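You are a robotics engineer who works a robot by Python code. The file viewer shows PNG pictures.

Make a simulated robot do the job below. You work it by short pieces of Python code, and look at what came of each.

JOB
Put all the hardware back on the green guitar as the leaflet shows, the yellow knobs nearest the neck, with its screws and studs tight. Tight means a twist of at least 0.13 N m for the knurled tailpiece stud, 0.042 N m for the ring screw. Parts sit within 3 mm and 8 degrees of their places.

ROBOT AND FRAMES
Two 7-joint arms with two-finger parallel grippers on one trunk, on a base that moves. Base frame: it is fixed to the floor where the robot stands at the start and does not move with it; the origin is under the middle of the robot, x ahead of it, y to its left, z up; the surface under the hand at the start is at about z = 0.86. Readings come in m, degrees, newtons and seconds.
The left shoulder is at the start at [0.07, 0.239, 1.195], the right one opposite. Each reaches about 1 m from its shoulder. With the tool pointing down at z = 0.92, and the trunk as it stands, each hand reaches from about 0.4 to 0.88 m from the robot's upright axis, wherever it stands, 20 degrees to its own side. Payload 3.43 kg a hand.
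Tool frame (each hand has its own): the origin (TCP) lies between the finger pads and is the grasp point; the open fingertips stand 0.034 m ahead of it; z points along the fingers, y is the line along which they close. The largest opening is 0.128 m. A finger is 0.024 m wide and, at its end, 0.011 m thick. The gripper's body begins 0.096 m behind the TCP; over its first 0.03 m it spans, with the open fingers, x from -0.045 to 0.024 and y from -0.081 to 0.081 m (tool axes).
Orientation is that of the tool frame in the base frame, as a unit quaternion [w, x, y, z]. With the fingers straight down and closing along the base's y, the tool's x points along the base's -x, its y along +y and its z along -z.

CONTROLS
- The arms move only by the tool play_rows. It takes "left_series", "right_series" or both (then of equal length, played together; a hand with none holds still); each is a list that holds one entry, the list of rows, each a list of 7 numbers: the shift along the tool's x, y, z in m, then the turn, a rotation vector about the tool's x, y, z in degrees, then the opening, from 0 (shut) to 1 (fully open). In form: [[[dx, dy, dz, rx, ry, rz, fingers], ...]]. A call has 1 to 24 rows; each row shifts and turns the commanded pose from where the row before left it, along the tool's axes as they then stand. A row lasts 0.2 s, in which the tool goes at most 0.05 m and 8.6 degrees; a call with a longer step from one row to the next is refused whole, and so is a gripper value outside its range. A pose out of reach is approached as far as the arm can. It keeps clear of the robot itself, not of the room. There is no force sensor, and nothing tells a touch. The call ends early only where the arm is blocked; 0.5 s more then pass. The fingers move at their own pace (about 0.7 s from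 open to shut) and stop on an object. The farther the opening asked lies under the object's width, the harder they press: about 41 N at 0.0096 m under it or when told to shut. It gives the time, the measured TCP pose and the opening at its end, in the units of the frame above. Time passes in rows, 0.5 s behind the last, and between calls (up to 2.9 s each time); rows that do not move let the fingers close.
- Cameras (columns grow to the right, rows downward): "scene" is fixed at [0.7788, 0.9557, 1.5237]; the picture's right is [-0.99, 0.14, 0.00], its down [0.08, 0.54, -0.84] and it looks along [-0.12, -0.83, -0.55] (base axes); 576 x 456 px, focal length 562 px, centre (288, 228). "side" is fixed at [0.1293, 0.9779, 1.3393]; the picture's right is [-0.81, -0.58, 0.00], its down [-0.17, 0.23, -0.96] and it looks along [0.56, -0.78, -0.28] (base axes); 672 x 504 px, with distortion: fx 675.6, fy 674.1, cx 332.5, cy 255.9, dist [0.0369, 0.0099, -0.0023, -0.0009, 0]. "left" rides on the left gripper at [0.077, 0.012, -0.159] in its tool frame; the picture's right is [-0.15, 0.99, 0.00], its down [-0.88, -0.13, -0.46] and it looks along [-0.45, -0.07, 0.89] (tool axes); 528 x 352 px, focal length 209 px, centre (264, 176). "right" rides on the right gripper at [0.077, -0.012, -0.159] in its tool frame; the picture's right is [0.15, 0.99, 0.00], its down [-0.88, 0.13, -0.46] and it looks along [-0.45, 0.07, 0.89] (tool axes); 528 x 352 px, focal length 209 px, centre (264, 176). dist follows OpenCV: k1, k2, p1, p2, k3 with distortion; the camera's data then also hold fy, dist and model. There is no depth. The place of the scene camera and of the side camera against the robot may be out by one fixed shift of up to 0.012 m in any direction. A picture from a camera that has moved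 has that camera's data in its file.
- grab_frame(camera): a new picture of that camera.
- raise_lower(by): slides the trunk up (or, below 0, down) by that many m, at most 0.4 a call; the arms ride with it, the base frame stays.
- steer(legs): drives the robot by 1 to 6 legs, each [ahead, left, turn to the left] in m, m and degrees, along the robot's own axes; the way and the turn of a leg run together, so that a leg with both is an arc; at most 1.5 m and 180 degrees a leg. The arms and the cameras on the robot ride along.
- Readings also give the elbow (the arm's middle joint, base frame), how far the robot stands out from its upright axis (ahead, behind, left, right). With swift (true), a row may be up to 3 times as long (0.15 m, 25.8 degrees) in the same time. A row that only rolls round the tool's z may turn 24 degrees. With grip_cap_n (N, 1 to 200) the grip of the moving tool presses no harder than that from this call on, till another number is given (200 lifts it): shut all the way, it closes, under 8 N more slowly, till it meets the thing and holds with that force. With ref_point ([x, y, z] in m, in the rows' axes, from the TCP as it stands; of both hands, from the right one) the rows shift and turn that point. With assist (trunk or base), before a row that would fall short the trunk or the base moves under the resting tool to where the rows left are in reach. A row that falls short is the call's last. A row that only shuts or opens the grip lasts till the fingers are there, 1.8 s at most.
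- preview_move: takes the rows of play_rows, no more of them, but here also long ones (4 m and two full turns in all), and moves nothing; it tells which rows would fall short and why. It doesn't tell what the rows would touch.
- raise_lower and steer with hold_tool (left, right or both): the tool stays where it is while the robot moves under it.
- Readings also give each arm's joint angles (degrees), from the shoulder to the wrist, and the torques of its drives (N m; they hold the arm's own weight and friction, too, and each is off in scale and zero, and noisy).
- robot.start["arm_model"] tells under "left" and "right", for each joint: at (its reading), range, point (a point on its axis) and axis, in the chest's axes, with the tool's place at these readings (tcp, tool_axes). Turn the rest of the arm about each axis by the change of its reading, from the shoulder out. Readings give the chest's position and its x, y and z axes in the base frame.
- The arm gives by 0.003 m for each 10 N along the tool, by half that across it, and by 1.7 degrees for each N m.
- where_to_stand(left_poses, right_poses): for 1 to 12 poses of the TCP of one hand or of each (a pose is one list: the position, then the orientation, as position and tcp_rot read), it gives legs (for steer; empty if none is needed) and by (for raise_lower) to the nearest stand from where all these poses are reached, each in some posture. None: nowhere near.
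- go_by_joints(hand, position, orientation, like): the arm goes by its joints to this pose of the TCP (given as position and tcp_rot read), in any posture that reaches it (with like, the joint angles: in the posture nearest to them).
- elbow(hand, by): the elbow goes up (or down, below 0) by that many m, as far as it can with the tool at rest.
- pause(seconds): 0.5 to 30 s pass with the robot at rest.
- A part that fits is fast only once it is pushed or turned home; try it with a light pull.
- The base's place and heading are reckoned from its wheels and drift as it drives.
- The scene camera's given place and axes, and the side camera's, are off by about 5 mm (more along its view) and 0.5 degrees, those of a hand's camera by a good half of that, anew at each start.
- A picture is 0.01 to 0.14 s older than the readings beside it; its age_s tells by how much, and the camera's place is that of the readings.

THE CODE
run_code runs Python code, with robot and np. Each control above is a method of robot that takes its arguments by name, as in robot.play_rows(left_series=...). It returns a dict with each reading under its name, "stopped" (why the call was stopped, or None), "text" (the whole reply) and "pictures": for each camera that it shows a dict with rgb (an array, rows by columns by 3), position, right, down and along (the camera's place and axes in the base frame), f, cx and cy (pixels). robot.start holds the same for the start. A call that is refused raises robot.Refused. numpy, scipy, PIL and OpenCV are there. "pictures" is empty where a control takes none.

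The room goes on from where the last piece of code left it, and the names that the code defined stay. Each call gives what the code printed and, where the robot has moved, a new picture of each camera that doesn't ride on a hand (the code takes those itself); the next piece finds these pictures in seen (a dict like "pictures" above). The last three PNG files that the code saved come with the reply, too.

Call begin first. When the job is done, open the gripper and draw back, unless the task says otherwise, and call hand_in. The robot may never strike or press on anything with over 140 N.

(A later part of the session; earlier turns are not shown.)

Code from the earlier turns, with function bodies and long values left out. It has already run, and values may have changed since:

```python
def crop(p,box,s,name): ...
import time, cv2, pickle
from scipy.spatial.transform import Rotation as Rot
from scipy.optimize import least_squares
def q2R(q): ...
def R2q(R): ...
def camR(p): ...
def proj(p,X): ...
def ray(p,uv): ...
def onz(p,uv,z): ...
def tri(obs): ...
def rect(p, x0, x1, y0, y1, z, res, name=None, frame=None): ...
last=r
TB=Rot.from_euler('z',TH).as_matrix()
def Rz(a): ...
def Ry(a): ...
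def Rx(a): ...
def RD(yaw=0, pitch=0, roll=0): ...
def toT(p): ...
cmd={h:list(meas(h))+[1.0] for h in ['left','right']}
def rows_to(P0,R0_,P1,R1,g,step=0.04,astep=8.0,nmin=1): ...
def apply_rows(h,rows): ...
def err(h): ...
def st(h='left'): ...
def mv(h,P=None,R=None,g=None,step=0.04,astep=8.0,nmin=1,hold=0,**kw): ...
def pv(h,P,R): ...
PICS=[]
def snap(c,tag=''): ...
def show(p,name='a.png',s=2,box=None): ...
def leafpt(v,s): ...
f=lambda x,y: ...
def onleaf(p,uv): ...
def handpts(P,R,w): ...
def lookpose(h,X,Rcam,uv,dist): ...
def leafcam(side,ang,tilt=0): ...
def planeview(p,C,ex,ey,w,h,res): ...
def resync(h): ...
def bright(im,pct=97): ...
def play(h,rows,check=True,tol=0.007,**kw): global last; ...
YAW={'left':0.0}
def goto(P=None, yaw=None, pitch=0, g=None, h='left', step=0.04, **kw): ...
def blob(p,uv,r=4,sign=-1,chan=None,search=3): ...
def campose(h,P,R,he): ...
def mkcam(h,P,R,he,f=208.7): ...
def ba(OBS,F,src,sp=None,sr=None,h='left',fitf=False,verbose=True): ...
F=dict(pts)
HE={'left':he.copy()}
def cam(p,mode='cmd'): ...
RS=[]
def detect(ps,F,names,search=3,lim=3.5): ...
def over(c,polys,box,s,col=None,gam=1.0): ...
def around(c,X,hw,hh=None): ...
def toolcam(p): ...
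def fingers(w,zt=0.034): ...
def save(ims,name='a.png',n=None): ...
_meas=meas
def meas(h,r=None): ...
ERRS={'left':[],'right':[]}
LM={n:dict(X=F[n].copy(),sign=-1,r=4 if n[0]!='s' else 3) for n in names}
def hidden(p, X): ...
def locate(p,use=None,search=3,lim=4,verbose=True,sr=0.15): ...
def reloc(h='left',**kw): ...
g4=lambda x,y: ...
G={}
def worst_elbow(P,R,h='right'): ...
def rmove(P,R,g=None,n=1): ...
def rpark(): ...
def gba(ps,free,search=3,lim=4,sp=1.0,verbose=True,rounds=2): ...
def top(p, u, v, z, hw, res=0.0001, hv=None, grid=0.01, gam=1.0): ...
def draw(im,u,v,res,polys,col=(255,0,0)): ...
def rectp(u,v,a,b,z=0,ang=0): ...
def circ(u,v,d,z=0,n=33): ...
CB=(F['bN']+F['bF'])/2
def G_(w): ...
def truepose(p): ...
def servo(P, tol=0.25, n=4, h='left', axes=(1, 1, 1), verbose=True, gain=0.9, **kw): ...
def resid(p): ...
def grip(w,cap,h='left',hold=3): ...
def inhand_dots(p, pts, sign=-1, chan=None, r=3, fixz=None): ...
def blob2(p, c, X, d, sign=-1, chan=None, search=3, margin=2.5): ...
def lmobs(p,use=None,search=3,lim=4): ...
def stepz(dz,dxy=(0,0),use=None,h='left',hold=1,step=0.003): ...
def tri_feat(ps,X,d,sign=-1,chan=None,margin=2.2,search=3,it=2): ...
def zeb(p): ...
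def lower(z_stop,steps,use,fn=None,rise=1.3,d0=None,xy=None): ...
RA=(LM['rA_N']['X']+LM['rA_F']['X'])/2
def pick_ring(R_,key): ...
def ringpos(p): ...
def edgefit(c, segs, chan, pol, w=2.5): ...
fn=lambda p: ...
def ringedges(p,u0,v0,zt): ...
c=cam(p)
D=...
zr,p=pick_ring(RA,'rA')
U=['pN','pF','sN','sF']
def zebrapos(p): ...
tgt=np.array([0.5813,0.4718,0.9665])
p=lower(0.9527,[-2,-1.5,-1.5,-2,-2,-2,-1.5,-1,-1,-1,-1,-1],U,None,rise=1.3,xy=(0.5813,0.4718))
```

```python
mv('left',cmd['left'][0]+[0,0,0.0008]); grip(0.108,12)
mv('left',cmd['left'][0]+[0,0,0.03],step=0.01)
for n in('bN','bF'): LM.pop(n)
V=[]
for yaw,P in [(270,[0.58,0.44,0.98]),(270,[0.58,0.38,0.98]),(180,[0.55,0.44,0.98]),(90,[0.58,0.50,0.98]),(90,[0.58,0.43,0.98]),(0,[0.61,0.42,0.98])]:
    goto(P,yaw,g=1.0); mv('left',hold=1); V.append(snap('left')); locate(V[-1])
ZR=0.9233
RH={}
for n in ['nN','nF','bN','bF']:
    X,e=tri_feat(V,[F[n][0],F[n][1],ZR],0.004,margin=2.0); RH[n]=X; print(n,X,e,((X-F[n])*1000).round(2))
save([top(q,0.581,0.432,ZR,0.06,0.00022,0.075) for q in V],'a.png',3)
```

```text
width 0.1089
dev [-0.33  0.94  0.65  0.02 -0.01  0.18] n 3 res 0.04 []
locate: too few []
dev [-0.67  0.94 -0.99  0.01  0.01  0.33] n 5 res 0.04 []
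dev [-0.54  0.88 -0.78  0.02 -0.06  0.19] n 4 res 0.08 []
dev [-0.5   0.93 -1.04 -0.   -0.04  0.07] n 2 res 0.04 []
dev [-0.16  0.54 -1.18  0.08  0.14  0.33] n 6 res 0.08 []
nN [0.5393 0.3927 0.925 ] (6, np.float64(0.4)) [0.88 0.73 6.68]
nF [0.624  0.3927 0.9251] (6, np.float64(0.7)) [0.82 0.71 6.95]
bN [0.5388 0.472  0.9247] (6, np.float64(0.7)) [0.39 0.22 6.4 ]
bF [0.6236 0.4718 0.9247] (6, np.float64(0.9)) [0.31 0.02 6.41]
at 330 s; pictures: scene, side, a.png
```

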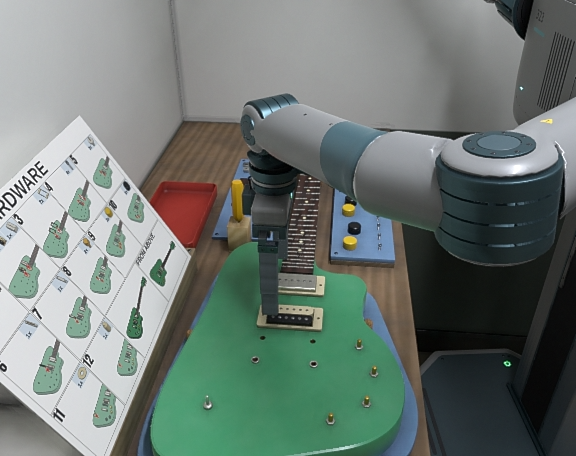

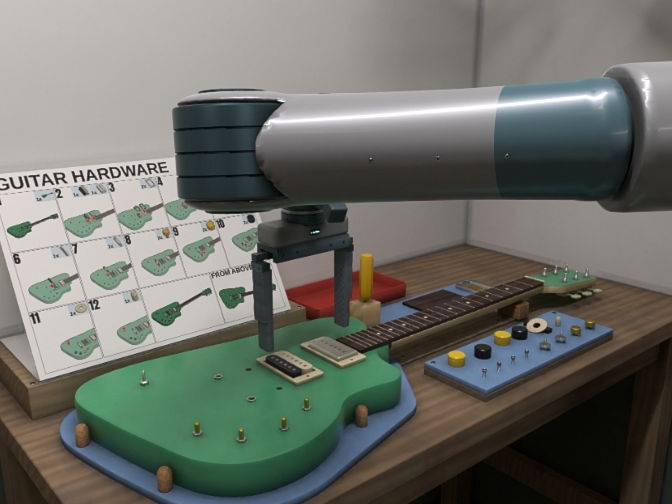

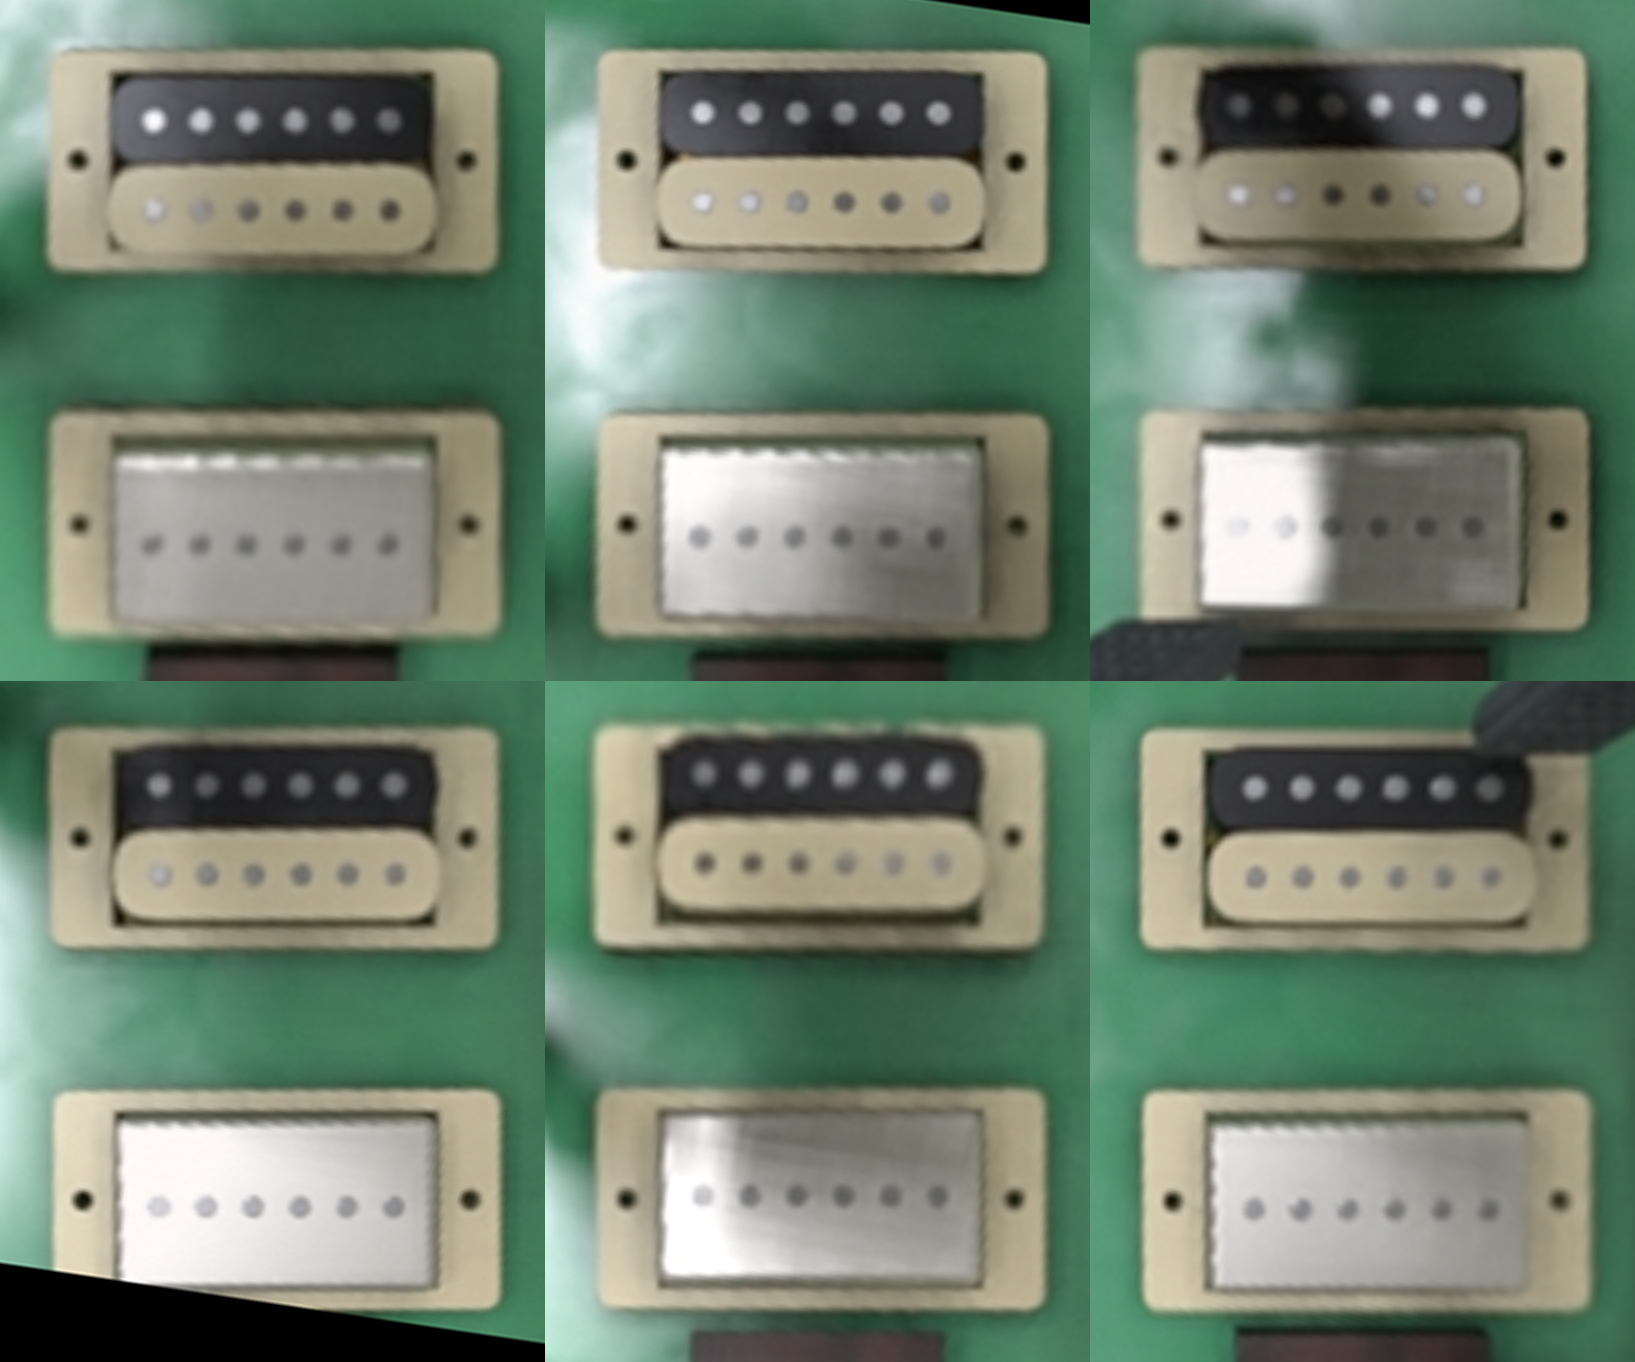

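```python
new=[]
for n in RH: LM['R'+n]=dict(X=RH[n].copy(),sign=-1,d=0.004,m=2.0); new.append('R'+n)
for i,du in enumerate(np.linspace(-.025,.025,6)):
    LM[f'zk{i}']=dict(X=np.array([0.5812+du,0.4813,0.9297]),sign=1,d=0.005,m=2.0); new.append(f'zk{i}')
    LM[f'ck{i}']=dict(X=np.array([0.5810+du,0.3918,0.9300]),sign=-1,d=0.0045,m=2.0); new.append(f'ck{i}')
gba(V,new,rounds=2)
for n in RH: print(n,((LM['R'+n]['X']-F[n])*1000).round(2))
```

```text
RnN [0.5392 0.3927 0.9243] 6 0.06
RnF [0.624  0.3928 0.9244] 6 0.07
RbN [0.5388 0.4721 0.9245] 6 0.04
RbF [0.6235 0.4719 0.9245] 6 0.05
zk0 [0.5564 0.4818 0.9308] 6 0.04
ck0 [0.5563 0.3922 0.931 ] 5 0.11
zk1 [0.5664 0.4818 0.9307] 6 0.05
ck1 [0.5663 0.3922 0.9309] 6 0.07
zk2 [0.5764 0.4818 0.9307] 6 0.05
ck2 [0.5763 0.3922 0.931 ] 6 0.08
zk3 [0.5863 0.4819 0.9305] 6 0.07
ck3 [0.5862 0.3922 0.931 ] 6 0.08
zk4 [0.5963 0.4819 0.9305] 6 0.06
ck4 [0.5961 0.3922 0.931 ] 6 0.07
zk5 [0.6062 0.4818 0.9306] 6 0.04
ck5 [0.606  0.3921 0.931 ] 6 0.07
158 left 19 [-0.2   0.59 -0.    0.35  0.03  0.21]
159 left 16 [-0.48  0.54 -1.25  0.09  0.04  0.2 ]
160 left 21 [-0.76  0.89 -1.01  0.02 -0.06  0.33]
161 left 20 [-0.57  0.73 -0.66  0.06 -0.05  0.13]
162 left 18 [-0.36  0.94 -1.19  0.    0.02  0.13]
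163 left 22 [-0.23  0.61 -1.14  0.06  0.06  0.33]
nN [0.77 0.8  5.96]
nF [0.83 0.82 6.23]
bN [0.29 0.29 6.25]
bF [0.16 0.16 6.22]
at 330 s; pictures: none, as the robot has not moved
```

```python
U=['pN','pF','RbN','RbF']+[f'zk{i}' for i in range(6)]
def nring(p):
    c=cam(p); o=np.array([onz(c,blob2(p,c,LM[n]['X'],0.004,margin=2.0)[0],0.9243)-F[n[1:]] for n in('RnN','RnF')])[:,:2]*1000
    return o
goto([0.5811,0.3925,0.98],180,g=G_(0.108)); goto([0.5811,0.3925,0.975],270); p=reloc(use=U)
goto([0.5811,0.3925,0.960],step=0.005); p=reloc(use=U); goto([0.5811,0.3925,0.9545],step=0.003)
p=servo([0.5812,0.3925,0.9545],tol=0.35,n=6,use=U,gain=0.6); print(nring(p))
grip(0,10); p=snap('left'); locate(p,use=U); print(nring(p))
for i in range(8):
    e=nring(p).mean(0)-[0.1,0.1]
    if np.abs(e).max()<0.2: break
    p=stepz(0,-0.6*e,U); print(nring(p).round(2).tolist())
grip(0.108,10); p=snap('left'); locate(p,use=U); print(nring(p))
```

```text
dev [-0.5   0.49 -0.46  0.08  0.02  0.16] n 9 res 0.09 []
dev [1.08 0.1  0.79 0.08 0.03 0.17] n 9 res 0.09 []
servo e [ 1.52 -0.41  0.18] rot [-0.    0.04  0.18]
servo e [0.52 0.16 0.55] rot [0.1  0.03 0.17]
servo e [0.19 0.21 0.57] rot [0.08 0.05 0.19]
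servo e [0.17 0.23 0.51] rot [0.07 0.07 0.18]
servo e [-0.75 -0.22 -0.48] rot [0.08 0.03 0.18]
servo e [ 0.06 -0.29  0.17] rot [0.04 0.01 0.16]
[[0.4359 0.5804]
 [0.7903 0.5956]]
width 0.0976
dev [-0.83  0.13 -1.26 -0.01 -0.01  0.17] n 9 res 0.06 []
[[-0.1884  0.4516]
 [ 0.217   0.86  ]]
cmd [0.5821 0.3922 0.9553] true [0.5813 0.3923 0.954 ] dev [-0.87  0.11 -1.32  0.01 -0.01  0.19] w 0.0976
[[-0.24, 0.18], [0.13, 0.56]]
cmd [0.5822 0.392  0.9553] true [0.5814 0.392  0.954 ] dev [-0.83  0.02 -1.29  0.01 -0.01  0.23] w 0.0976
[[-0.07, -0.13], [0.24, 0.34]]
width 0.1088
dev [-0.84  0.28 -1.35  0.03 -0.    0.19] n 9 res 0.09 []
[[0.1012 0.1523]
 [0.2904 0.2325]]
at 347 s; pictures: scene, side
```

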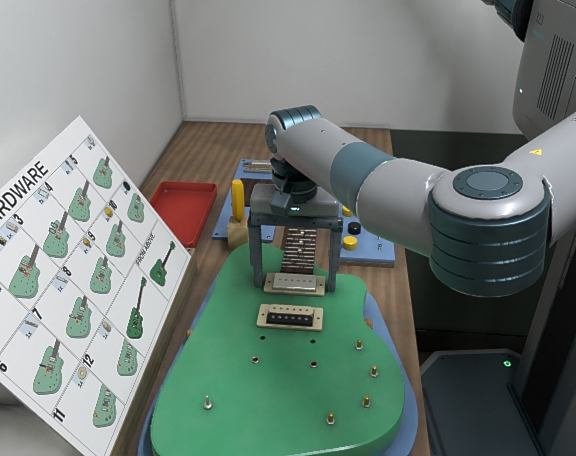

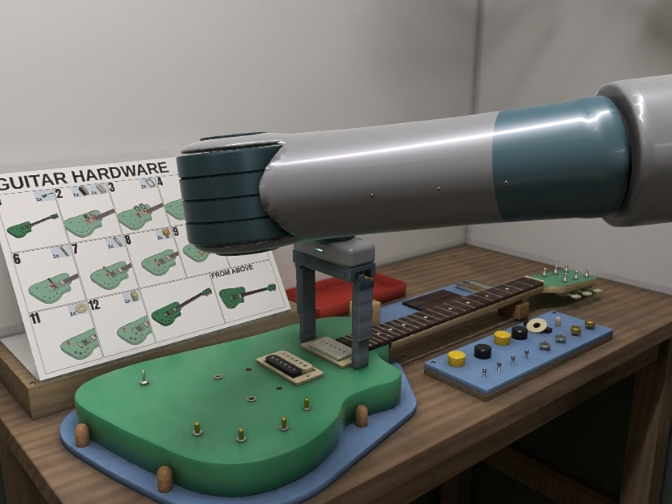

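```python
mv('left',cmd['left'][0]+[0,0,0.03],step=0.01)
for n in('RnN','RnF'): LM[n]['X']=LM[n]['X']+[-0.0005,-0.0005,0]
goto([0.56,0.35,1.02],180,g=1.0)
LV1=[]
for yaw,P in [(180,[0.46,0.18,0.97]),(90,[0.45,0.20,0.955]),(0,[0.47,0.17,0.97]),(0,[0.48,0.02,0.97]),(90,[0.45,0.05,0.955]),(180,[0.44,0.0,0.97]),(270,[0.45,-0.03,0.96]),(270,[0.45,0.12,0.955])]:
    c=cmd['left'][0]
    try:
        goto([c[0],c[1],max(c[2],0.985)]); goto([P[0],P[1],0.985],yaw); goto(P)
    except RuntimeError as e: print(e); continue
    mv('left',hold=1); LV1.append(snap('left','tray1')); locate(LV1[-1]); print(last['left_joint angles'])
goto([0.45,0.12,1.0])
save([p['rgb'][:250] for p in LV1],'a.png',3)
```

```text
dev [-1.57  0.66 -1.9   0.09  0.08 -0.03] n 4 res 0.07 []
[82.4, 18.8, -95.2, 125.8, -100.5, 88.2, 99.0]
locate: too few []
[85.1, 21.4, -100.3, 128.8, -101.6, 83.6, 10.1]
dev [-4.16  0.11  0.91 -0.   -0.06  0.11] n 2 res 0.24 []
[89.2, 16.5, -101.7, 123.6, -97.5, 80.8, -80.3]
locate: too few []
[88.1, -4.0, -99.4, 106.2, -94.6, 82.0, -77.4]
dev [-2.52  0.76 -0.64 -0.08  0.01  0.13] n 2 res 0.05 []
[85.4, -0.4, -99.9, 114.1, -98.4, 83.2, 17.2]
locate: too few []
[82.7, -6.8, -95.2, 109.6, -98.6, 88.6, 108.4]
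preview: left hand would fall short: row 11, 12 (row 11: joint 6, 7 at its end (1 is at the shoulder); short by 0.002 m and 7.0 degrees; another posture of the arm reaches the last pose; with assist the robot looks for a place from which the rows are in reach)
preview: left hand would fall short: row 12 (row 12: the arm would meet the robot's body; short by 0.01 m and 7.0 degrees; another posture of the arm reaches the last pose; with assist the robot looks for a place from which the rows are in reach)
at 381 s; pictures: scene, side, a.png
```

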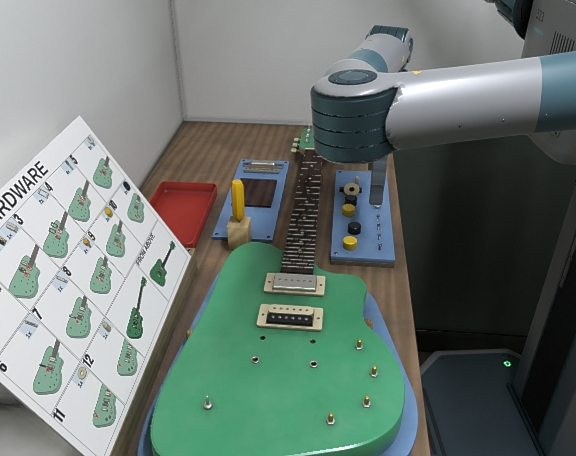

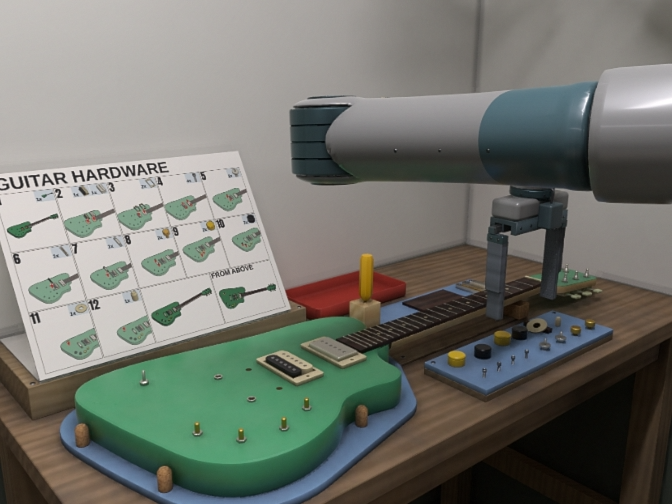

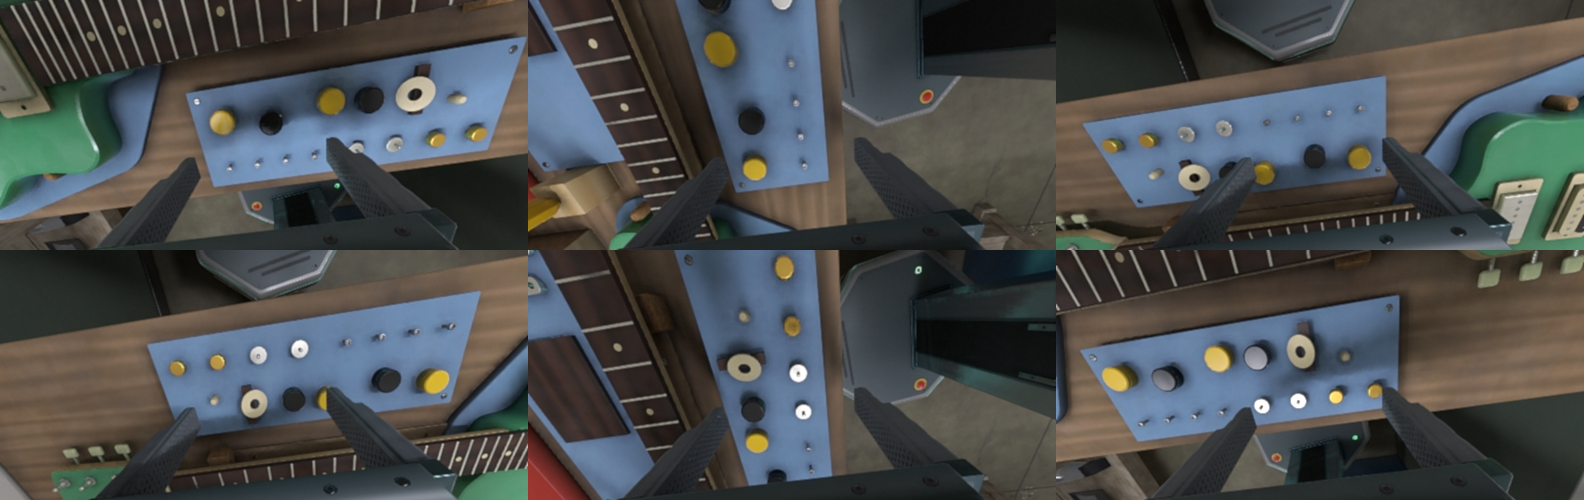

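```python
print(np.array(ERRS['left'])[:,:3].round(1).tolist())
a,b=cam(RS[0]),cam(RS[1]); g3=lambda x,y:(x/3,y/3)
T1={'stud1':[(374,171),(628,281)],'stud2':[(498,191),(755,301)],'post1':[(621,211),(877,318)],'post2':[(737,229),(995,335)],'sc1':[(864,250),(1127,356)],'sc2':[(951,263),(1214,370)],'sc3':[(1035,276),(1299,382)],'sc4':[(1118,290),(1384,395)],
'tip':[(467,305),(705,410)],'plate':[(587,348),(818,452)],'kb1':[(696,371),(933,474)],'kb2':[(947,388),(1190,489)],'ky2':[(1062,426),(1301,526)],'c1':[(299,75),(552,181)],'c2':[(1200,226),(1470,328)],'c3':[(1093,493),(1311,587)],'t1a':[(1082,472),(1303,569)]}
for n,v in T1.items():
    G[n],e=tri([(a,g3(*v[0])),(b,g3(*v[1]))]); print(n,G[n],np.abs(e).max())
G['ky1']=onz(a,g3(792,396),G['ky2'][2]); print(G['ky1'])
ims=[]
for q in [RS[0],RS[1],LV1[0],LV1[1],LV1[2],LV1[3]]:
    c=cam(q); ims.append(over(c,[[G['sc3']],[G['sc4']]],around(c,(G['sc3']+G['sc4'])/2,26,26),10))
save(ims,'a.png',3)
```

```text
[[-1.4, -0.2, -1.5], [-1.0, -0.1, -0.8], [-1.1, -0.3, -1.1], [-1.2, -0.4, -1.5], [-0.8, -0.7, -2.2], [-0.7, -0.5, -1.4], [-0.6, -0.7, -1.6], [-0.3, -0.7, -2.1], [-0.3, -0.8, -2.1], [-0.2, -0.4, -2.1], [-1.7, -1.2, 0.6], [-2.1, -0.9, -1.5], [-1.8, -1.0, -1.9], [-1.9, -0.5, -0.6], [-1.4, -1.2, -0.9], [-1.3, 0.8, -2.4], [-1.8, -1.1, -1.1], [-1.8, 0.6, -1.6], [-1.2, 1.5, -1.2], [-1.1, 1.4, -1.4], [-3.2, 2.0, -1.2], [-2.8, -0.8, -0.9], [-1.2, -0.5, -1.6], [-0.9, -0.3, -1.9], [-1.7, 0.3, -2.7], [-1.5, 0.2, -2.2], [-1.7, -0.9, -2.0], [-1.8, -1.2, -2.1], [-0.3, -0.6, -2.3], [-0.8, 0.5, -2.7], [-1.1, -0.3, -2.2], [-1.0, -0.2, -2.1], [-1.3, -0.3, -1.9], [-0.1, -0.4, -1.9], [-2.6, -0.5, -2.0], [-2.6, -0.4, -2.1], [-2.2, -0.8, -3.0], [-2.1, -0.8, -3.0], [-2.0, 0.8, -2.1]]
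stud1 [ 0.4334 -0.0654  0.8986] 0.0
stud2 [ 0.4334 -0.0208  0.8988] 0.1
post1 [0.4333 0.0237 0.8947] 0.1
post2 [0.4329 0.0682 0.8939] 0.2
sc1 [0.4328 0.1183 0.8961] 0.3
sc2 [0.4327 0.1533 0.8953] 0.0
sc3 [0.4324 0.1881 0.8944] 0.1
sc4 [0.4324 0.223  0.8945] 0.2
tip [ 0.4756 -0.0349  0.8999] 0.4
plate [0.487  0.011  0.8954] 0.0
kb1 [0.4884 0.0575 0.8997] 0.4
kb2 [0.4804 0.1643 0.8968] 0.5
ky2 [0.49   0.2197 0.8952] 0.3
c1 [ 0.4066 -0.0954  0.8854] 0.0
c2 [0.4047 0.2525 0.8827] 0.2
c3 [0.5232 0.2517 0.8841] 0.2
t1a [0.5135 0.2417 0.8853] 0.1
[0.4947 0.099  0.8952]
at 381 s; pictures: a.png
```

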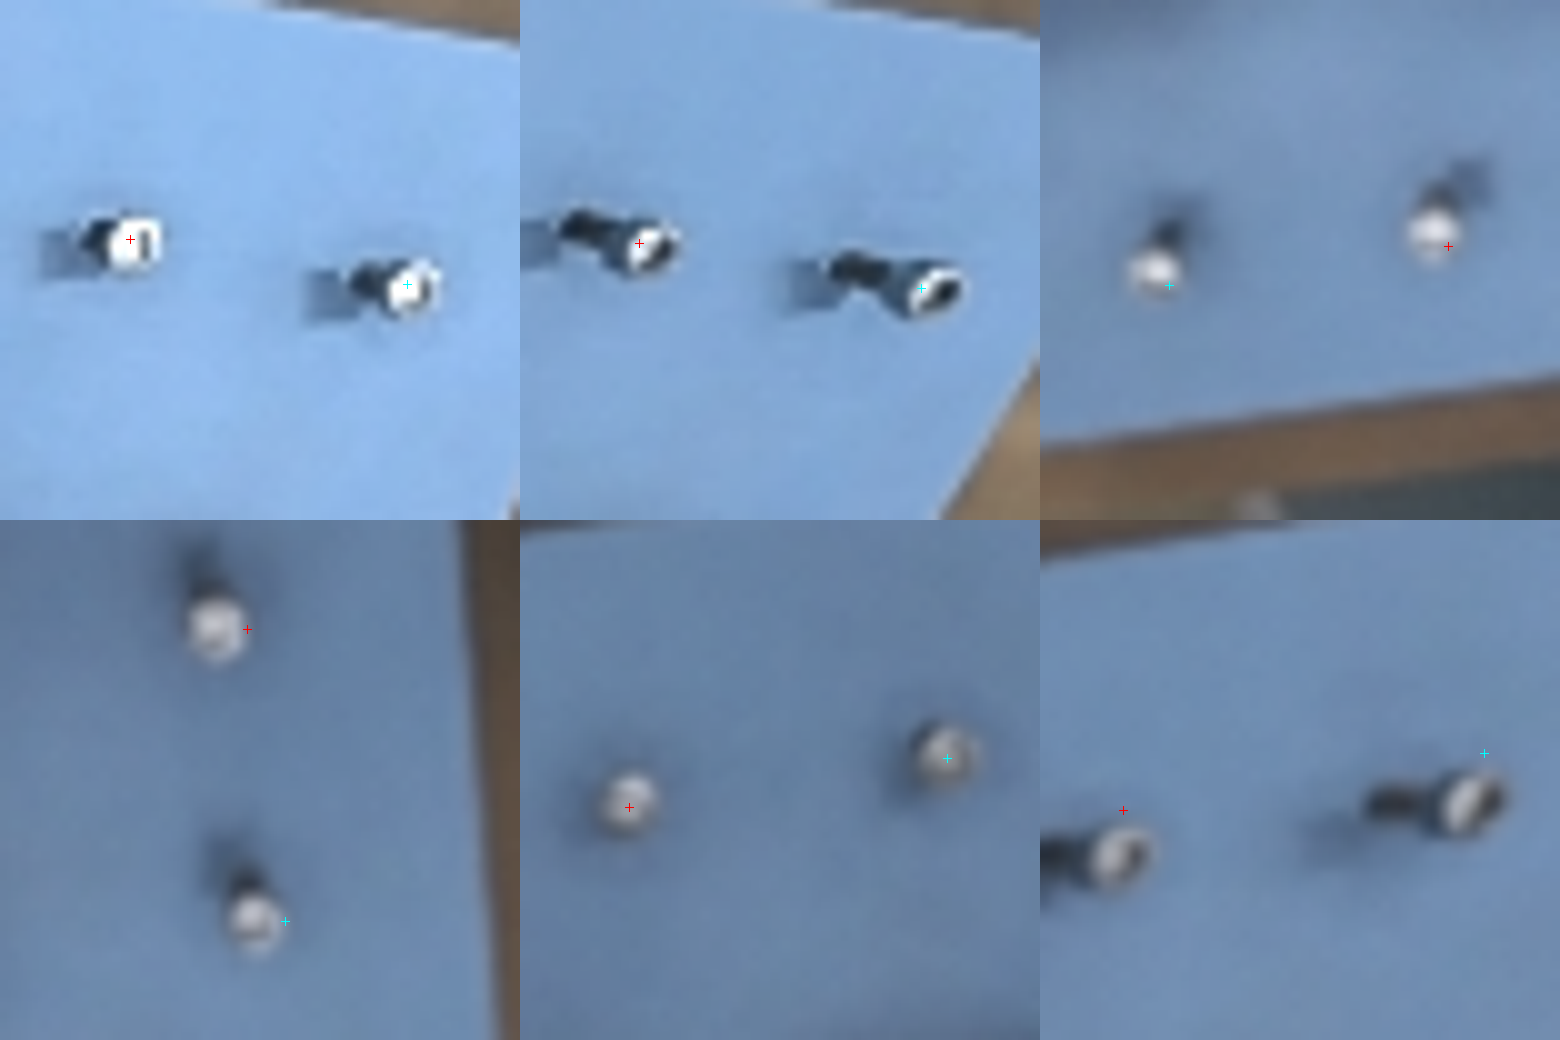

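```python
def corner(p,c,X,e1,e2,search=3):
    # convex corner of the blue mat; e1,e2 = unit directions of its two edges
    im=p['rgb'].astype(np.float32); g=im[...,2]-im[...,0]
    lines=[]
    for e,o in((e1,e2),(e2,e1)):
        e=np.array(e,float); o=np.array(o,float); pts=[]
        for s in np.linspace(0.004,0.016,5):
            a=proj(c,X+e*s)[0]; t=proj(c,X+e*(s+0.001))[0]-a; t/=np.linalg.norm(t); n=np.array([-t[1],t[0]])
            if n@(proj(c,X+e*s+o*0.002)[0]-a)<0: n=-n
            k=np.arange(-search-2,search+2.01,0.25); uv=(a+k[:,None]*n-0.5).astype(np.float32)
            if uv.min()<1 or uv[:,0].max()>526 or uv[:,1].max()>350: return None
            pr=cv2.remap(g,uv[None,:,0],uv[None,:,1],cv2.INTER_CUBIC)[0]; d=np.gradient(pr); j=np.argmax(d)
            if pr[-3:].mean()-pr[:3].mean()<30: return None
            m=np.clip(d-0.4*d[j],0,None)*(abs(k-k[j])<1.6); pts.append((m*k).sum()/m.sum())
        if np.std(pts)>0.35: return None
        lines.append((n,n@proj(c,X)[0]+np.mean(pts)))
    return np.linalg.solve(np.array([l[0] for l in lines]),[l[1] for l in lines])
def lmobs(p,use=None,search=3,lim=4):
    c=cam(p); O=[]
    for n,l in LM.items():
        if use and n not in use: continue
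        if (l['X']-c['position'])@c['along']<0.05 or np.linalg.norm(l['X']-c['position'])>0.40 or hidden(p,l['X']): continue
        uv=proj(c,l['X'])[0]
        if 'e' in l:
            if any(hidden(p,l['X']+np.array(e)*0.016) for e in l['e']): continue
            q=corner(p,c,l['X'],*l['e'],search=search)
            if q is not None and np.linalg.norm(q-uv)<lim: O.append((n,q))
            continue
        b=blob2(p,c,l['X'],l['d'],sign=l['sign'],search=search,chan=l.get('chan'),margin=l['m'])
        if b is not None and b[1]*l['sign']>20 and b[2]<l.get('q',0.15)*abs(b[1]) and (l['sign']>0 or b[3]>50) and np.linalg.norm(b[0]-uv)<lim: O.append((n,b[0]))
    return O
def locate(p,use=None,search=3,lim=4,verbose=True,sr=0.15,init=None):
    P,R=p['cmd'][:2]
    p['dev']=np.r_[(p['tcp'][0]-P)*1000,0,0,0] if init is None else np.array(init,float)
    for it in range(2):
        O=lmobs(p,use,search if it==0 else 2,lim if it==0 else 1.5)
        if len(O)<2:
            print('locate: too few',[o[0] for o in O]); p['ok']=False; return None
        X=np.array([LM[n]['X'] for n,_ in O]); U=np.array([u for _,u in O]); dm=(p['tcp'][0]-P)*1000
        def res(d):
            c=mkcam(p['cam'],P+d[:3]*1e-3,Rot.from_rotvec(d[3:],degrees=True).as_matrix()@R,HE[p['cam']])
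            return np.r_[(proj(c,X)-U).ravel()/0.1,(d[:3]-dm)/1.2,(d[3:]-[0,0,0.15 if p['cam']=='left' else -0.2])/sr]
        s=least_squares(res,p['dev'],loss='cauchy',f_scale=2); p['dev']=s.x
    e=np.linalg.norm(s.fun[:-6].reshape(-1,2),axis=1)*0.1; p['ok']=True
    if verbose: print('dev',s.x.round(2),'n',len(O),'res',np.median(e).round(2),[O[i][0] for i in np.where(e>0.4)[0]])
    return s.x
LM['c1']=dict(X=np.array([0.4058,-0.0958,0.884]),e=([1,0,0],[0,1,0])); LM['c2']=dict(X=np.array([0.4055,0.2522,0.884]),e=([1,0,0],[0,-1,0]))
LM['c3']=dict(X=np.array([0.5232,0.2520,0.884]),e=([-1,0,0],[0,-1,0])); LM['c4']=dict(X=np.array([0.5235,-0.0958,0.884]),e=([-1,0,0],[0,1,0]))
LM['plate']=dict(X=G['plate'].copy(),sign=-1,d=0.012,m=2.5,chan=[1,0,0],q=0.2)
for i in range(4): LM[f'sc{i+1}']=dict(X=np.array([0.4326,0.1183+0.035*i,0.8965]),sign=1,d=0.0055,m=2.0,chan=[1,0,0],q=0.3)
for q in LV1+RS[:2]: q['dev']=np.r_[(q['tcp'][0]-q['cmd'][0])*1000,0,0,0] if q['cam']=='left' else np.zeros(6)
gba(LV1+RS[:3],['c1','c2','c3','c4','plate','sc1','sc2','sc3','sc4'],sp=2.0,rounds=3)
```

```text
c1 [ 0.4049 -0.0974  0.8829] 5 0.09
c2 [0.4052 0.2544 0.8823] 7 0.11
c3 [0.5261 0.2545 0.8819] 6 0.1
c4 [ 0.5259 -0.0971  0.8835] 3 0.04
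plate [0.4882 0.0106 0.8928] 7 0.06
sc1 [0.4331 0.1194 0.8926] 7 0.1
sc2 [0.4332 0.1545 0.8931] 5 0.26
sc3 [0.4331 0.1898 0.8926] 6 0.09
sc4 [0.4333 0.2242 0.893 ] 6 0.12
176 left 12 [-1.83  0.71 -0.64 -0.2   0.08 -0.08]
177 left 9 [-2.28  2.28 -0.24 -0.4   0.03  0.18]
178 left 9 [-2.34  1.3  -0.6   0.08  0.04  0.3 ]
179 left 8 [-2.08  0.08  0.54  0.14  0.28  0.35]
180 left 4 [-2.66  0.69 -0.68 -0.12 -0.04  0.15]
181 left 8 [-2.3  -0.08 -0.91 -0.05 -0.12  0.02]
21 right 10 [ 0.12  0.8   1.01 -0.06 -0.04 -0.31]
22 right 6 [-0.7  -1.15  0.59  0.03  0.   -0.35]
23 right 7 [-0.21 -0.56  0.3   0.04  0.03 -0.19]
at 381 s; pictures: none, as the robot has not moved
```

```python
c=cam(LV1[1]); print('table edge',onz(c,(316,20),0.858),onz(c,(312,170),0.858))
def height(u,v):
    h=0.0
    if u>0.37 and v<0.80: h=0.86
    if 0.395<u<0.535 and -0.105<v<0.265: h=0.90
    if 0.635<u<0.775 and -0.165<v<0.2: h=0.885
    if 0.545<u<0.615 and v<0.38: h=0.93
    if 0.50<u<0.66 and v<-0.08: h=0.955
    if 0.395<u<0.78 and 0.24<v<0.76: h=0.94
    if 0.675<u<0.735 and 0.18<v<0.24: h=1.015
    if u>0.76 and 0.27<v<0.79: h=max(0.915,min(1.18,0.915+(u-0.775)*1.68))
    return h
def handcloud(P,R,w):
    k=[[x,sy*(w/2+y),z] for x in(-.012,.012) for sy in(-1,1) for y,z in((0.011,.034),(0,.034),(.019,-.005),(.022,-.05))]
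    k+=[[x,y,z] for x in(-0.045,0.024) for y in np.linspace(-.081,.081,7) for z in(-0.096,-0.13,-0.16)]
    k+=[[0.077+a,b,-0.159-c] for a in(-.02,.025) for b in(-.035,0,.035) for c in(-0.008,0.04)]
    k+=[[.06*np.cos(t),.06*np.sin(t),z] for t in np.arange(8)*np.pi/4 for z in(-.2,-.25,-.3)]
    return P+np.array(k)@R.T
def clear(P,R,w=0.0):
    H=handcloud(P,R,w); return min(x[2]-height(x[0],x[1]) for x in H)
def pathclear(h,P,R,w=0.0):
    P0,R0_,_=cmd[h]; rv=Rot.from_matrix(R0_.T@R).as_rotvec()
    return min(clear(P0+(np.array(P)-P0)*t,R0_@Rot.from_rotvec(rv*t).as_matrix(),w) for t in np.linspace(0,1,15))
goto([0.52,0.35,1.03],180); goto([0.55,0.60,1.05],180); p=reloc()
def runpark():
    rmove([0.76,0.06,1.42],RD(0,50),g=0); rmove([0.62,0.10,1.18],RD(0,20))
runpark()
for P,R in [([0.46,0.14,1.05],RD(-60)),([0.335,0.16,0.99],RD(-90)),([0.335,0.16,0.835],RD(-90))]:
    print(pathclear('right',P,R)); rmove(P,R); st('right')
p=snap('right'); locate(p); q1=p
show(p,'a.png',5,(330,20,528,220))
```

```text
table edge [0.3752 0.0879 0.858 ] [0.3865 0.2534 0.858 ]
dev [-0.78 -0.16 -1.07  0.17 -0.04 -0.01] n 20 res 0.08 []
0.11600000000000021
right P [0.4594 0.1382 1.0479] err mm [-0.6 -1.8 -2.1] deg [ 0.15  0.06 -0.43] w 0.0001 J [87.9, 20.1, -87.1, 128.7, -90.4, 92.8, -2.8] T [21.27, -0.06, 9.01, -0.34, -0.09, -0.23, 0.11]
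0.08171428571428663
right P [0.3347 0.1582 0.9885] err mm [-0.3 -1.8 -1.5] deg [ 0.25 -0.05  0.08] w 0.0001 J [79.5, 6.7, -93.5, 139.9, -100.8, 94.9, 51.2] T [18.81, -0.73, 8.19, 1.4, -0.37, -0.29, 0.04]
0.03099999999999936
right P [0.3357 0.1596 0.833 ] err mm [ 0.7 -0.4 -2. ] deg [0.   0.   0.17] w 0.0001 J [66.3, 9.3, -109.4, 129.7, -122.7, 88.5, 43.0] T [17.47, -1.27, 7.85, 4.56, -0.35, -0.3, 0.06]
locate: too few []
at 396 s; pictures: scene, side, a.png
```

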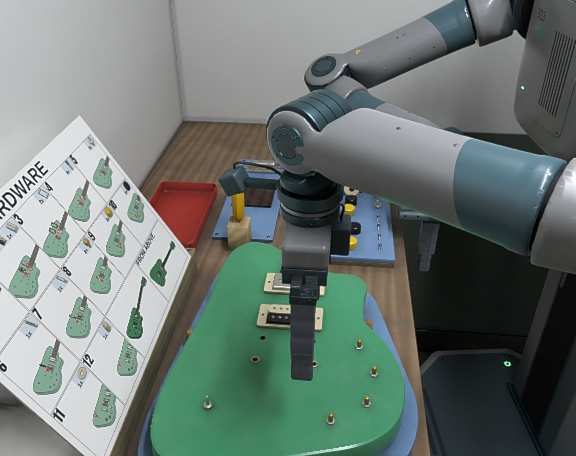

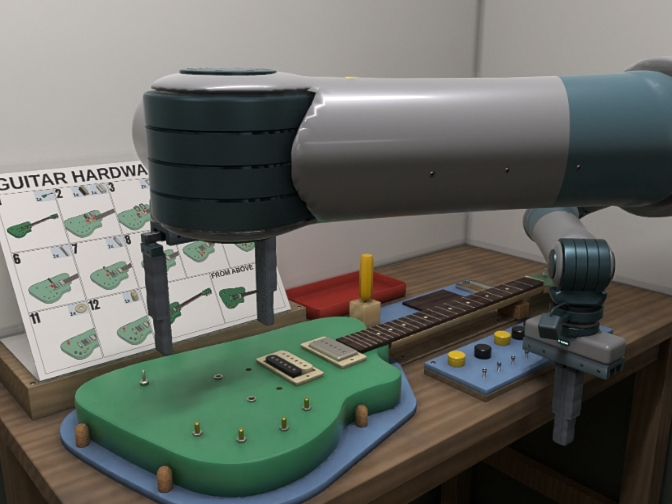

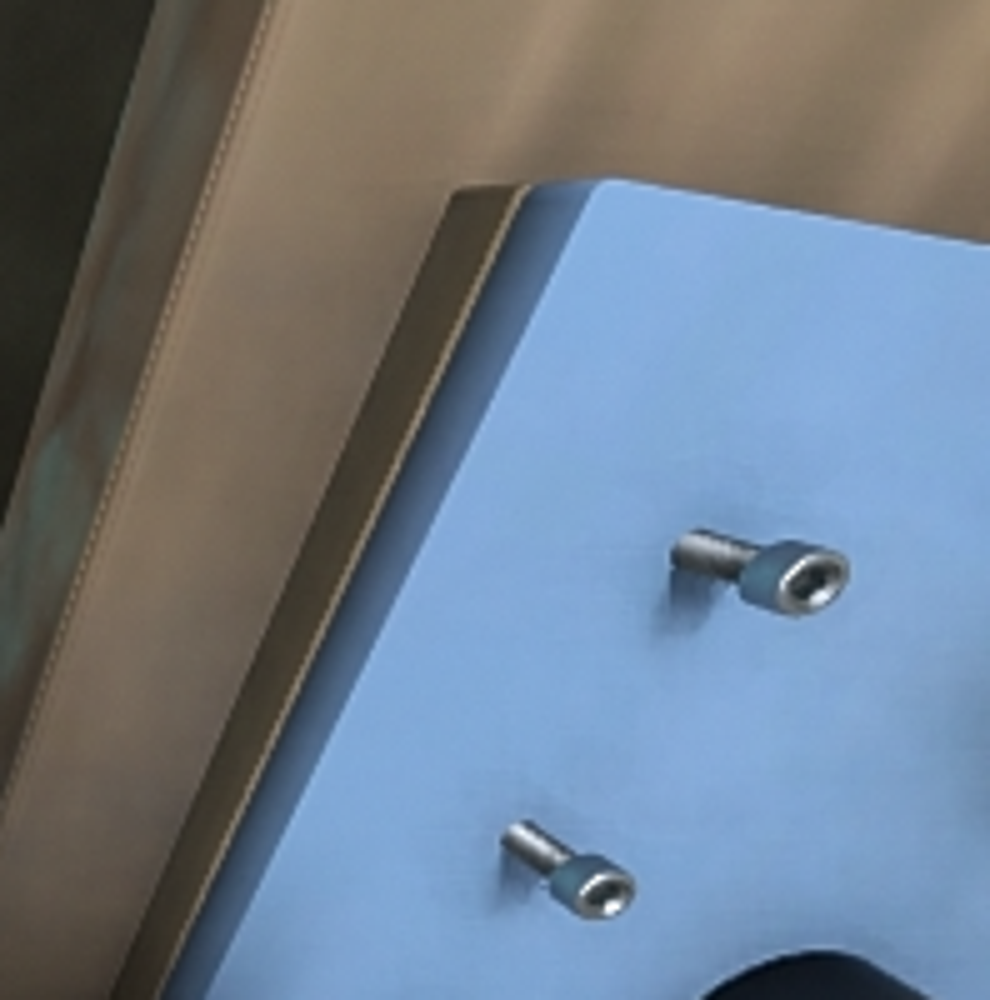

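```python
c=cam(q1); g5=lambda x,y:(330+x/5,20+y/5)
print('corner',onz(c,g5(603,178),0.8826))
for base,topc in [((690,549),(813,581)),((519,837),(607,895))]:
    B=onz(c,g5(*base),0.8826); d=ray(c,g5(*topc)); t=(B[:2]-c['position'][:2])@d[:2]/(d[:2]@d[:2]); T_=c['position']+d*t; print(B,T_)
B=onz(c,g5(690,549),0.8826)
a=over(c,[circ(B[0],B[1],0.0032,0.8826),circ(B[0],B[1],0.0055,0.8945),circ(B[0],B[1],0.0055,0.8905)],(455,115,510,155),18)
rmove([0.335,0.16,0.86],RD(-90))
try:
    rmove([0.335,0.05,0.86],RD(-90)); rmove([0.335,0.04,0.845],RD(-90))
except RuntimeError as e: print(e)
st('right'); q2=snap('right')
save([a,over(cam(q2),[],(380,60,528,260),4)])
```

```text
corner [0.4085 0.2527 0.8826]
[0.4363 0.2225 0.8826] [0.4364 0.2228 0.8957]
[0.4365 0.1869 0.8826] [0.4366 0.1872 0.8956]
right P [0.3345 0.0382 0.8433] err mm [-0.5 -1.8 -1.7] deg [0.   0.   0.17] w 0.0001 J [67.5, 26.0, -114.6, 143.9, -129.8, 87.8, 41.5] T [16.31, 1.22, 6.75, 4.59, -0.37, -0.26, -0.04]
at 399 s; pictures: scene, side, a.png
```

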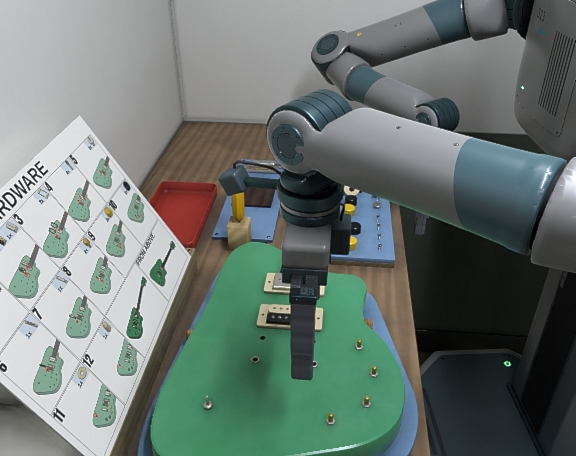

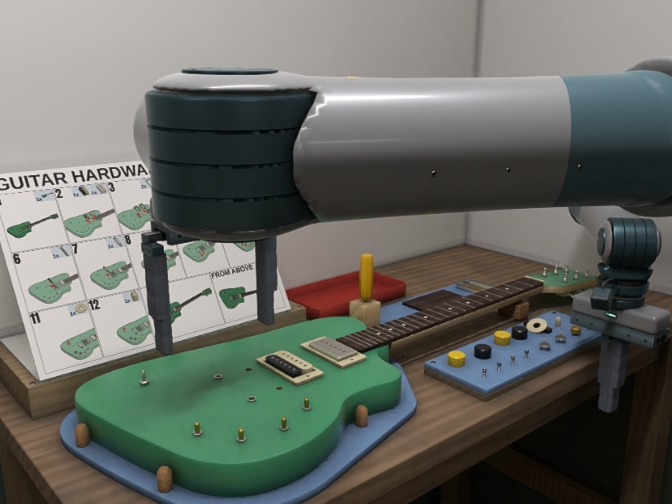

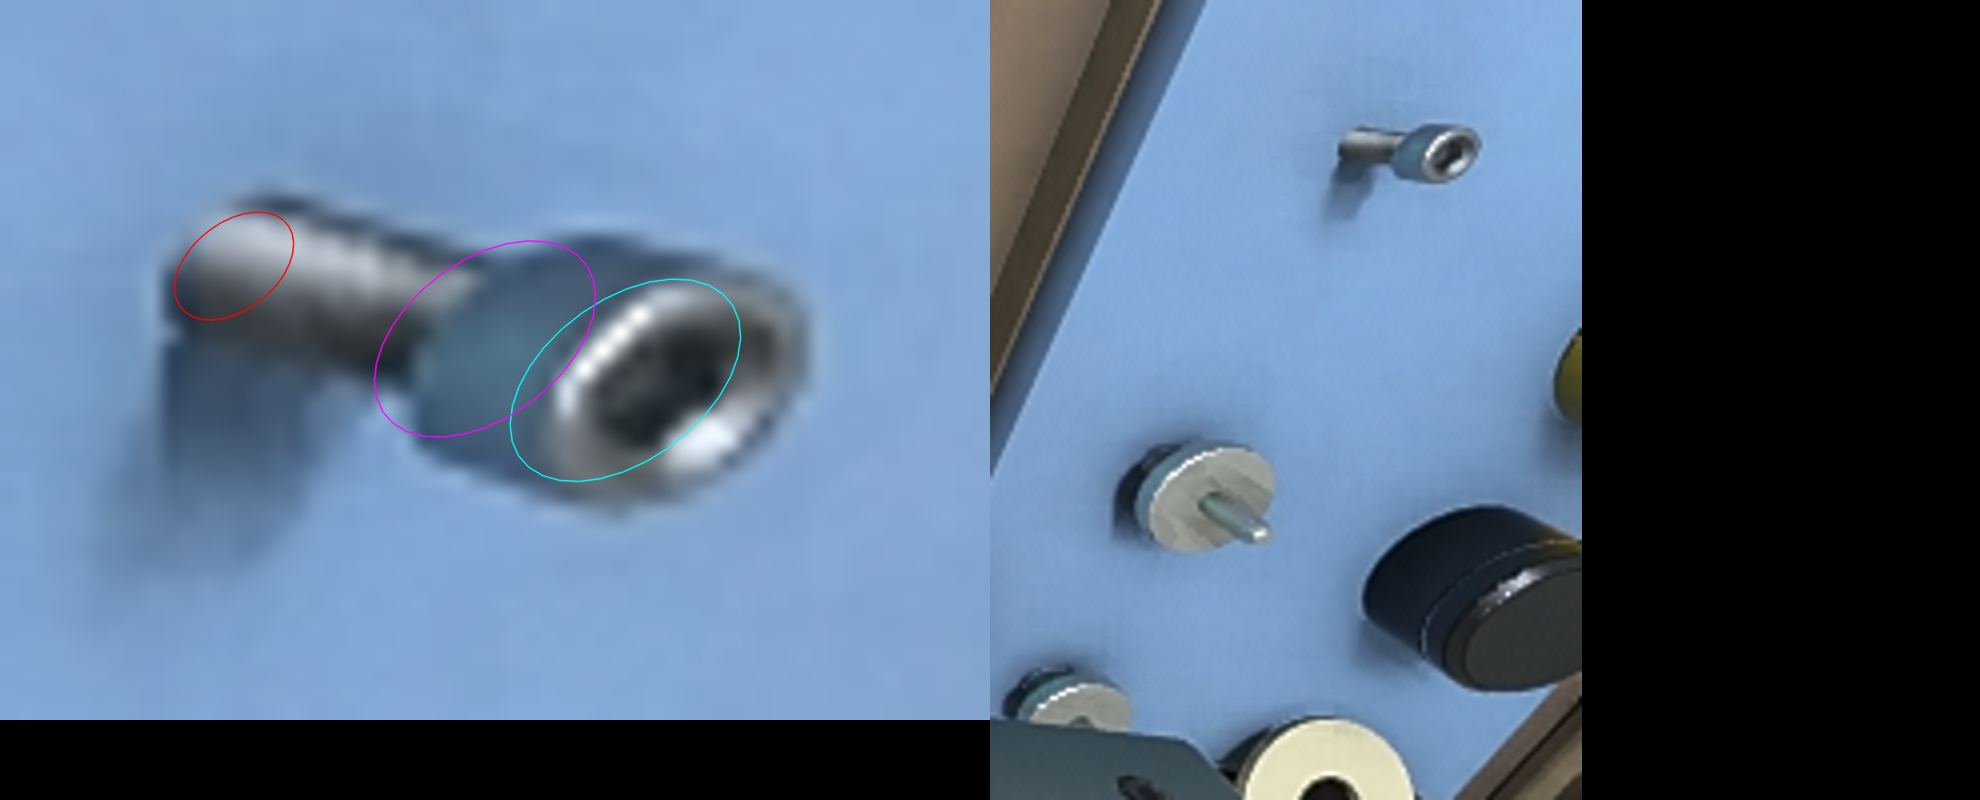

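```python
rmove([0.335,0.12,0.87],RD(-90)); rmove([0.335,0.14,1.0],RD(-90)); rmove([0.48,0.10,1.08],RD(-45)); rmove([0.66,0.0,1.10],RD(0)); YAW['right']=0
AM=robot.start['arm_model']
def fk(h,q):
    m=AM[h]; P=np.array(m['tcp']); R=np.array(m['tool_axes']).T; pts=[]
    pp=[np.array(x) for x in m['point']]
    for j in range(6,-1,-1):
        Rj=Rot.from_rotvec(np.array(m['axis'][j])/np.linalg.norm(m['axis'][j])*np.radians(q[j]-m['at'][j])).as_matrix(); o=np.array(m['point'][j])
        P=o+Rj@(P-o); R=Rj@R
        for k in range(j+1,7): pp[k]=o+Rj@(pp[k]-o)
    Cc=TB.T@np.array(last['chest axes']); C0=TB.T@np.array(last['chest position'])
    return C0+Cc@P,Cc@R,[C0+Cc@x for x in pp]
for h in('left','right'):
    P,R,pp=fk(h,last[h+'_joint angles']); print(P,_meas(h)[0],Rot.from_matrix(R.T@_meas(h)[1]).as_rotvec(degrees=True),pp[3],TB.T@last[h+'_elbow'],pp[5])
def ik(h,P,R,q0):
    rg=np.array(AM[h]['range'])
    def res(q):
        p,r,_=fk(h,q); return np.r_[(p-P)*1000,Rot.from_matrix(r.T@R).as_rotvec(degrees=True)*3,(q-q0)*0.003]
    s=least_squares(res,np.clip(q0,rg[:,0]+3.1,rg[:,1]-3.1),bounds=(rg[:,0]+3,rg[:,1]-3),max_nfev=40)
    return s.x,np.abs(s.fun[:6]).max()
def leftclear(H,T,ztip):
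    # clearance of points H from the left hand standing over T with any roll
    r=np.hypot(H[:,0]-T[0],H[:,1]-T[1]); z=H[:,2]-ztip
    d1=np.maximum(r-0.045,-z); d2=np.maximum(r-0.095,0.125-z); d3=np.maximum(r-0.125,0.17-z)
    return np.minimum(np.minimum(d1,d2),d3).min()
def candidates(T,ztip,azs,els=(20,28,35),ds=(0.13,0.15,0.17,0.19,0.21),uvs=((50,70),(478,70),(50,140),(478,140),(264,40)),Ts=None):
    out=[]
    for az in azs:
      for el in els:
        dirv=-np.array([np.cos(np.radians(el))*np.cos(np.radians(az)),np.cos(np.radians(el))*np.sin(np.radians(az)),np.sin(np.radians(el))])
        for uv in uvs:
            dc=np.array([(uv[0]-264)/208.7,(uv[1]-176)/208.7,1]); dc/=np.linalg.norm(dc)
            R0c=Rot.align_vectors([dirv],[dc])[0].as_matrix()
            for roll in range(0,360,15):
                Rc=Rot.from_rotvec(dirv*np.radians(roll)).as_matrix()@R0c
                for d in ds:
                    P,R=lookpose('right',T,Rc,uv,d); H=handcloud(P,R,0.0)
                    if min(x[2]-height(x[0],x[1]) for x in H)<0.015: continue
                    if min(leftclear(H,t,ztip) for t in (Ts or [T]))<0.015: continue
                    out.append((208.7/(d*dc[2]**1.5)/1000,az,el,uv,roll,d,P,R)); break
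    return sorted(out,key=lambda x:-x[0])
t=time.time()
Tn=np.array([0.5385,0.392,0.93])
cs=candidates(Tn,0.93,(200,220,240,260)); print(len(cs),time.time()-t)
q0=np.array(last['right_joint angles']); k=0
for cnd in cs[:60]:
    q,e=ik('right',cnd[6],cnd[7],q0)
    if e<1: print(np.round(cnd[0],2),cnd[1:6],cnd[6],cnd[7][:,2].round(2),cnd[7][:,0].round(2),q.round(0)); k+=1
    if k>=12: break
```

```text
[0.4346 0.693  1.0531] [0.5498 0.6021 1.0459] [-0.2181 -0.6523 11.8383] [0.1048 0.7783 1.2836] [0.2426 0.7505 1.2818] [0.4316 0.6914 1.2891]
[0.6679 0.1278 1.1019] [ 0.661  -0.0006  1.0945] [ 0.4654  0.6177 11.9766] [ 0.6144 -0.2052  1.2853] [ 0.5384 -0.3143  1.2813] [0.6648 0.125  1.3379]
3 2.2982146739959717
1.86 (240, 35, (50, 70), 45, 0.21) [0.6215 0.2876 1.0219] [0.78 0.62 0.04] [-0.52  0.63  0.58] [  -6.  -20.   -9.  124. -161.   35.  -91.]
1.3 (240, 20, (264, 40), 180, 0.21) [0.5916 0.3109 0.9854] [ 0.56  0.77 -0.3 ] [-0.83  0.49 -0.27] [   0.  -19.   -7.  127. -161.   68. -141.]
at 405 s; pictures: scene, side
```

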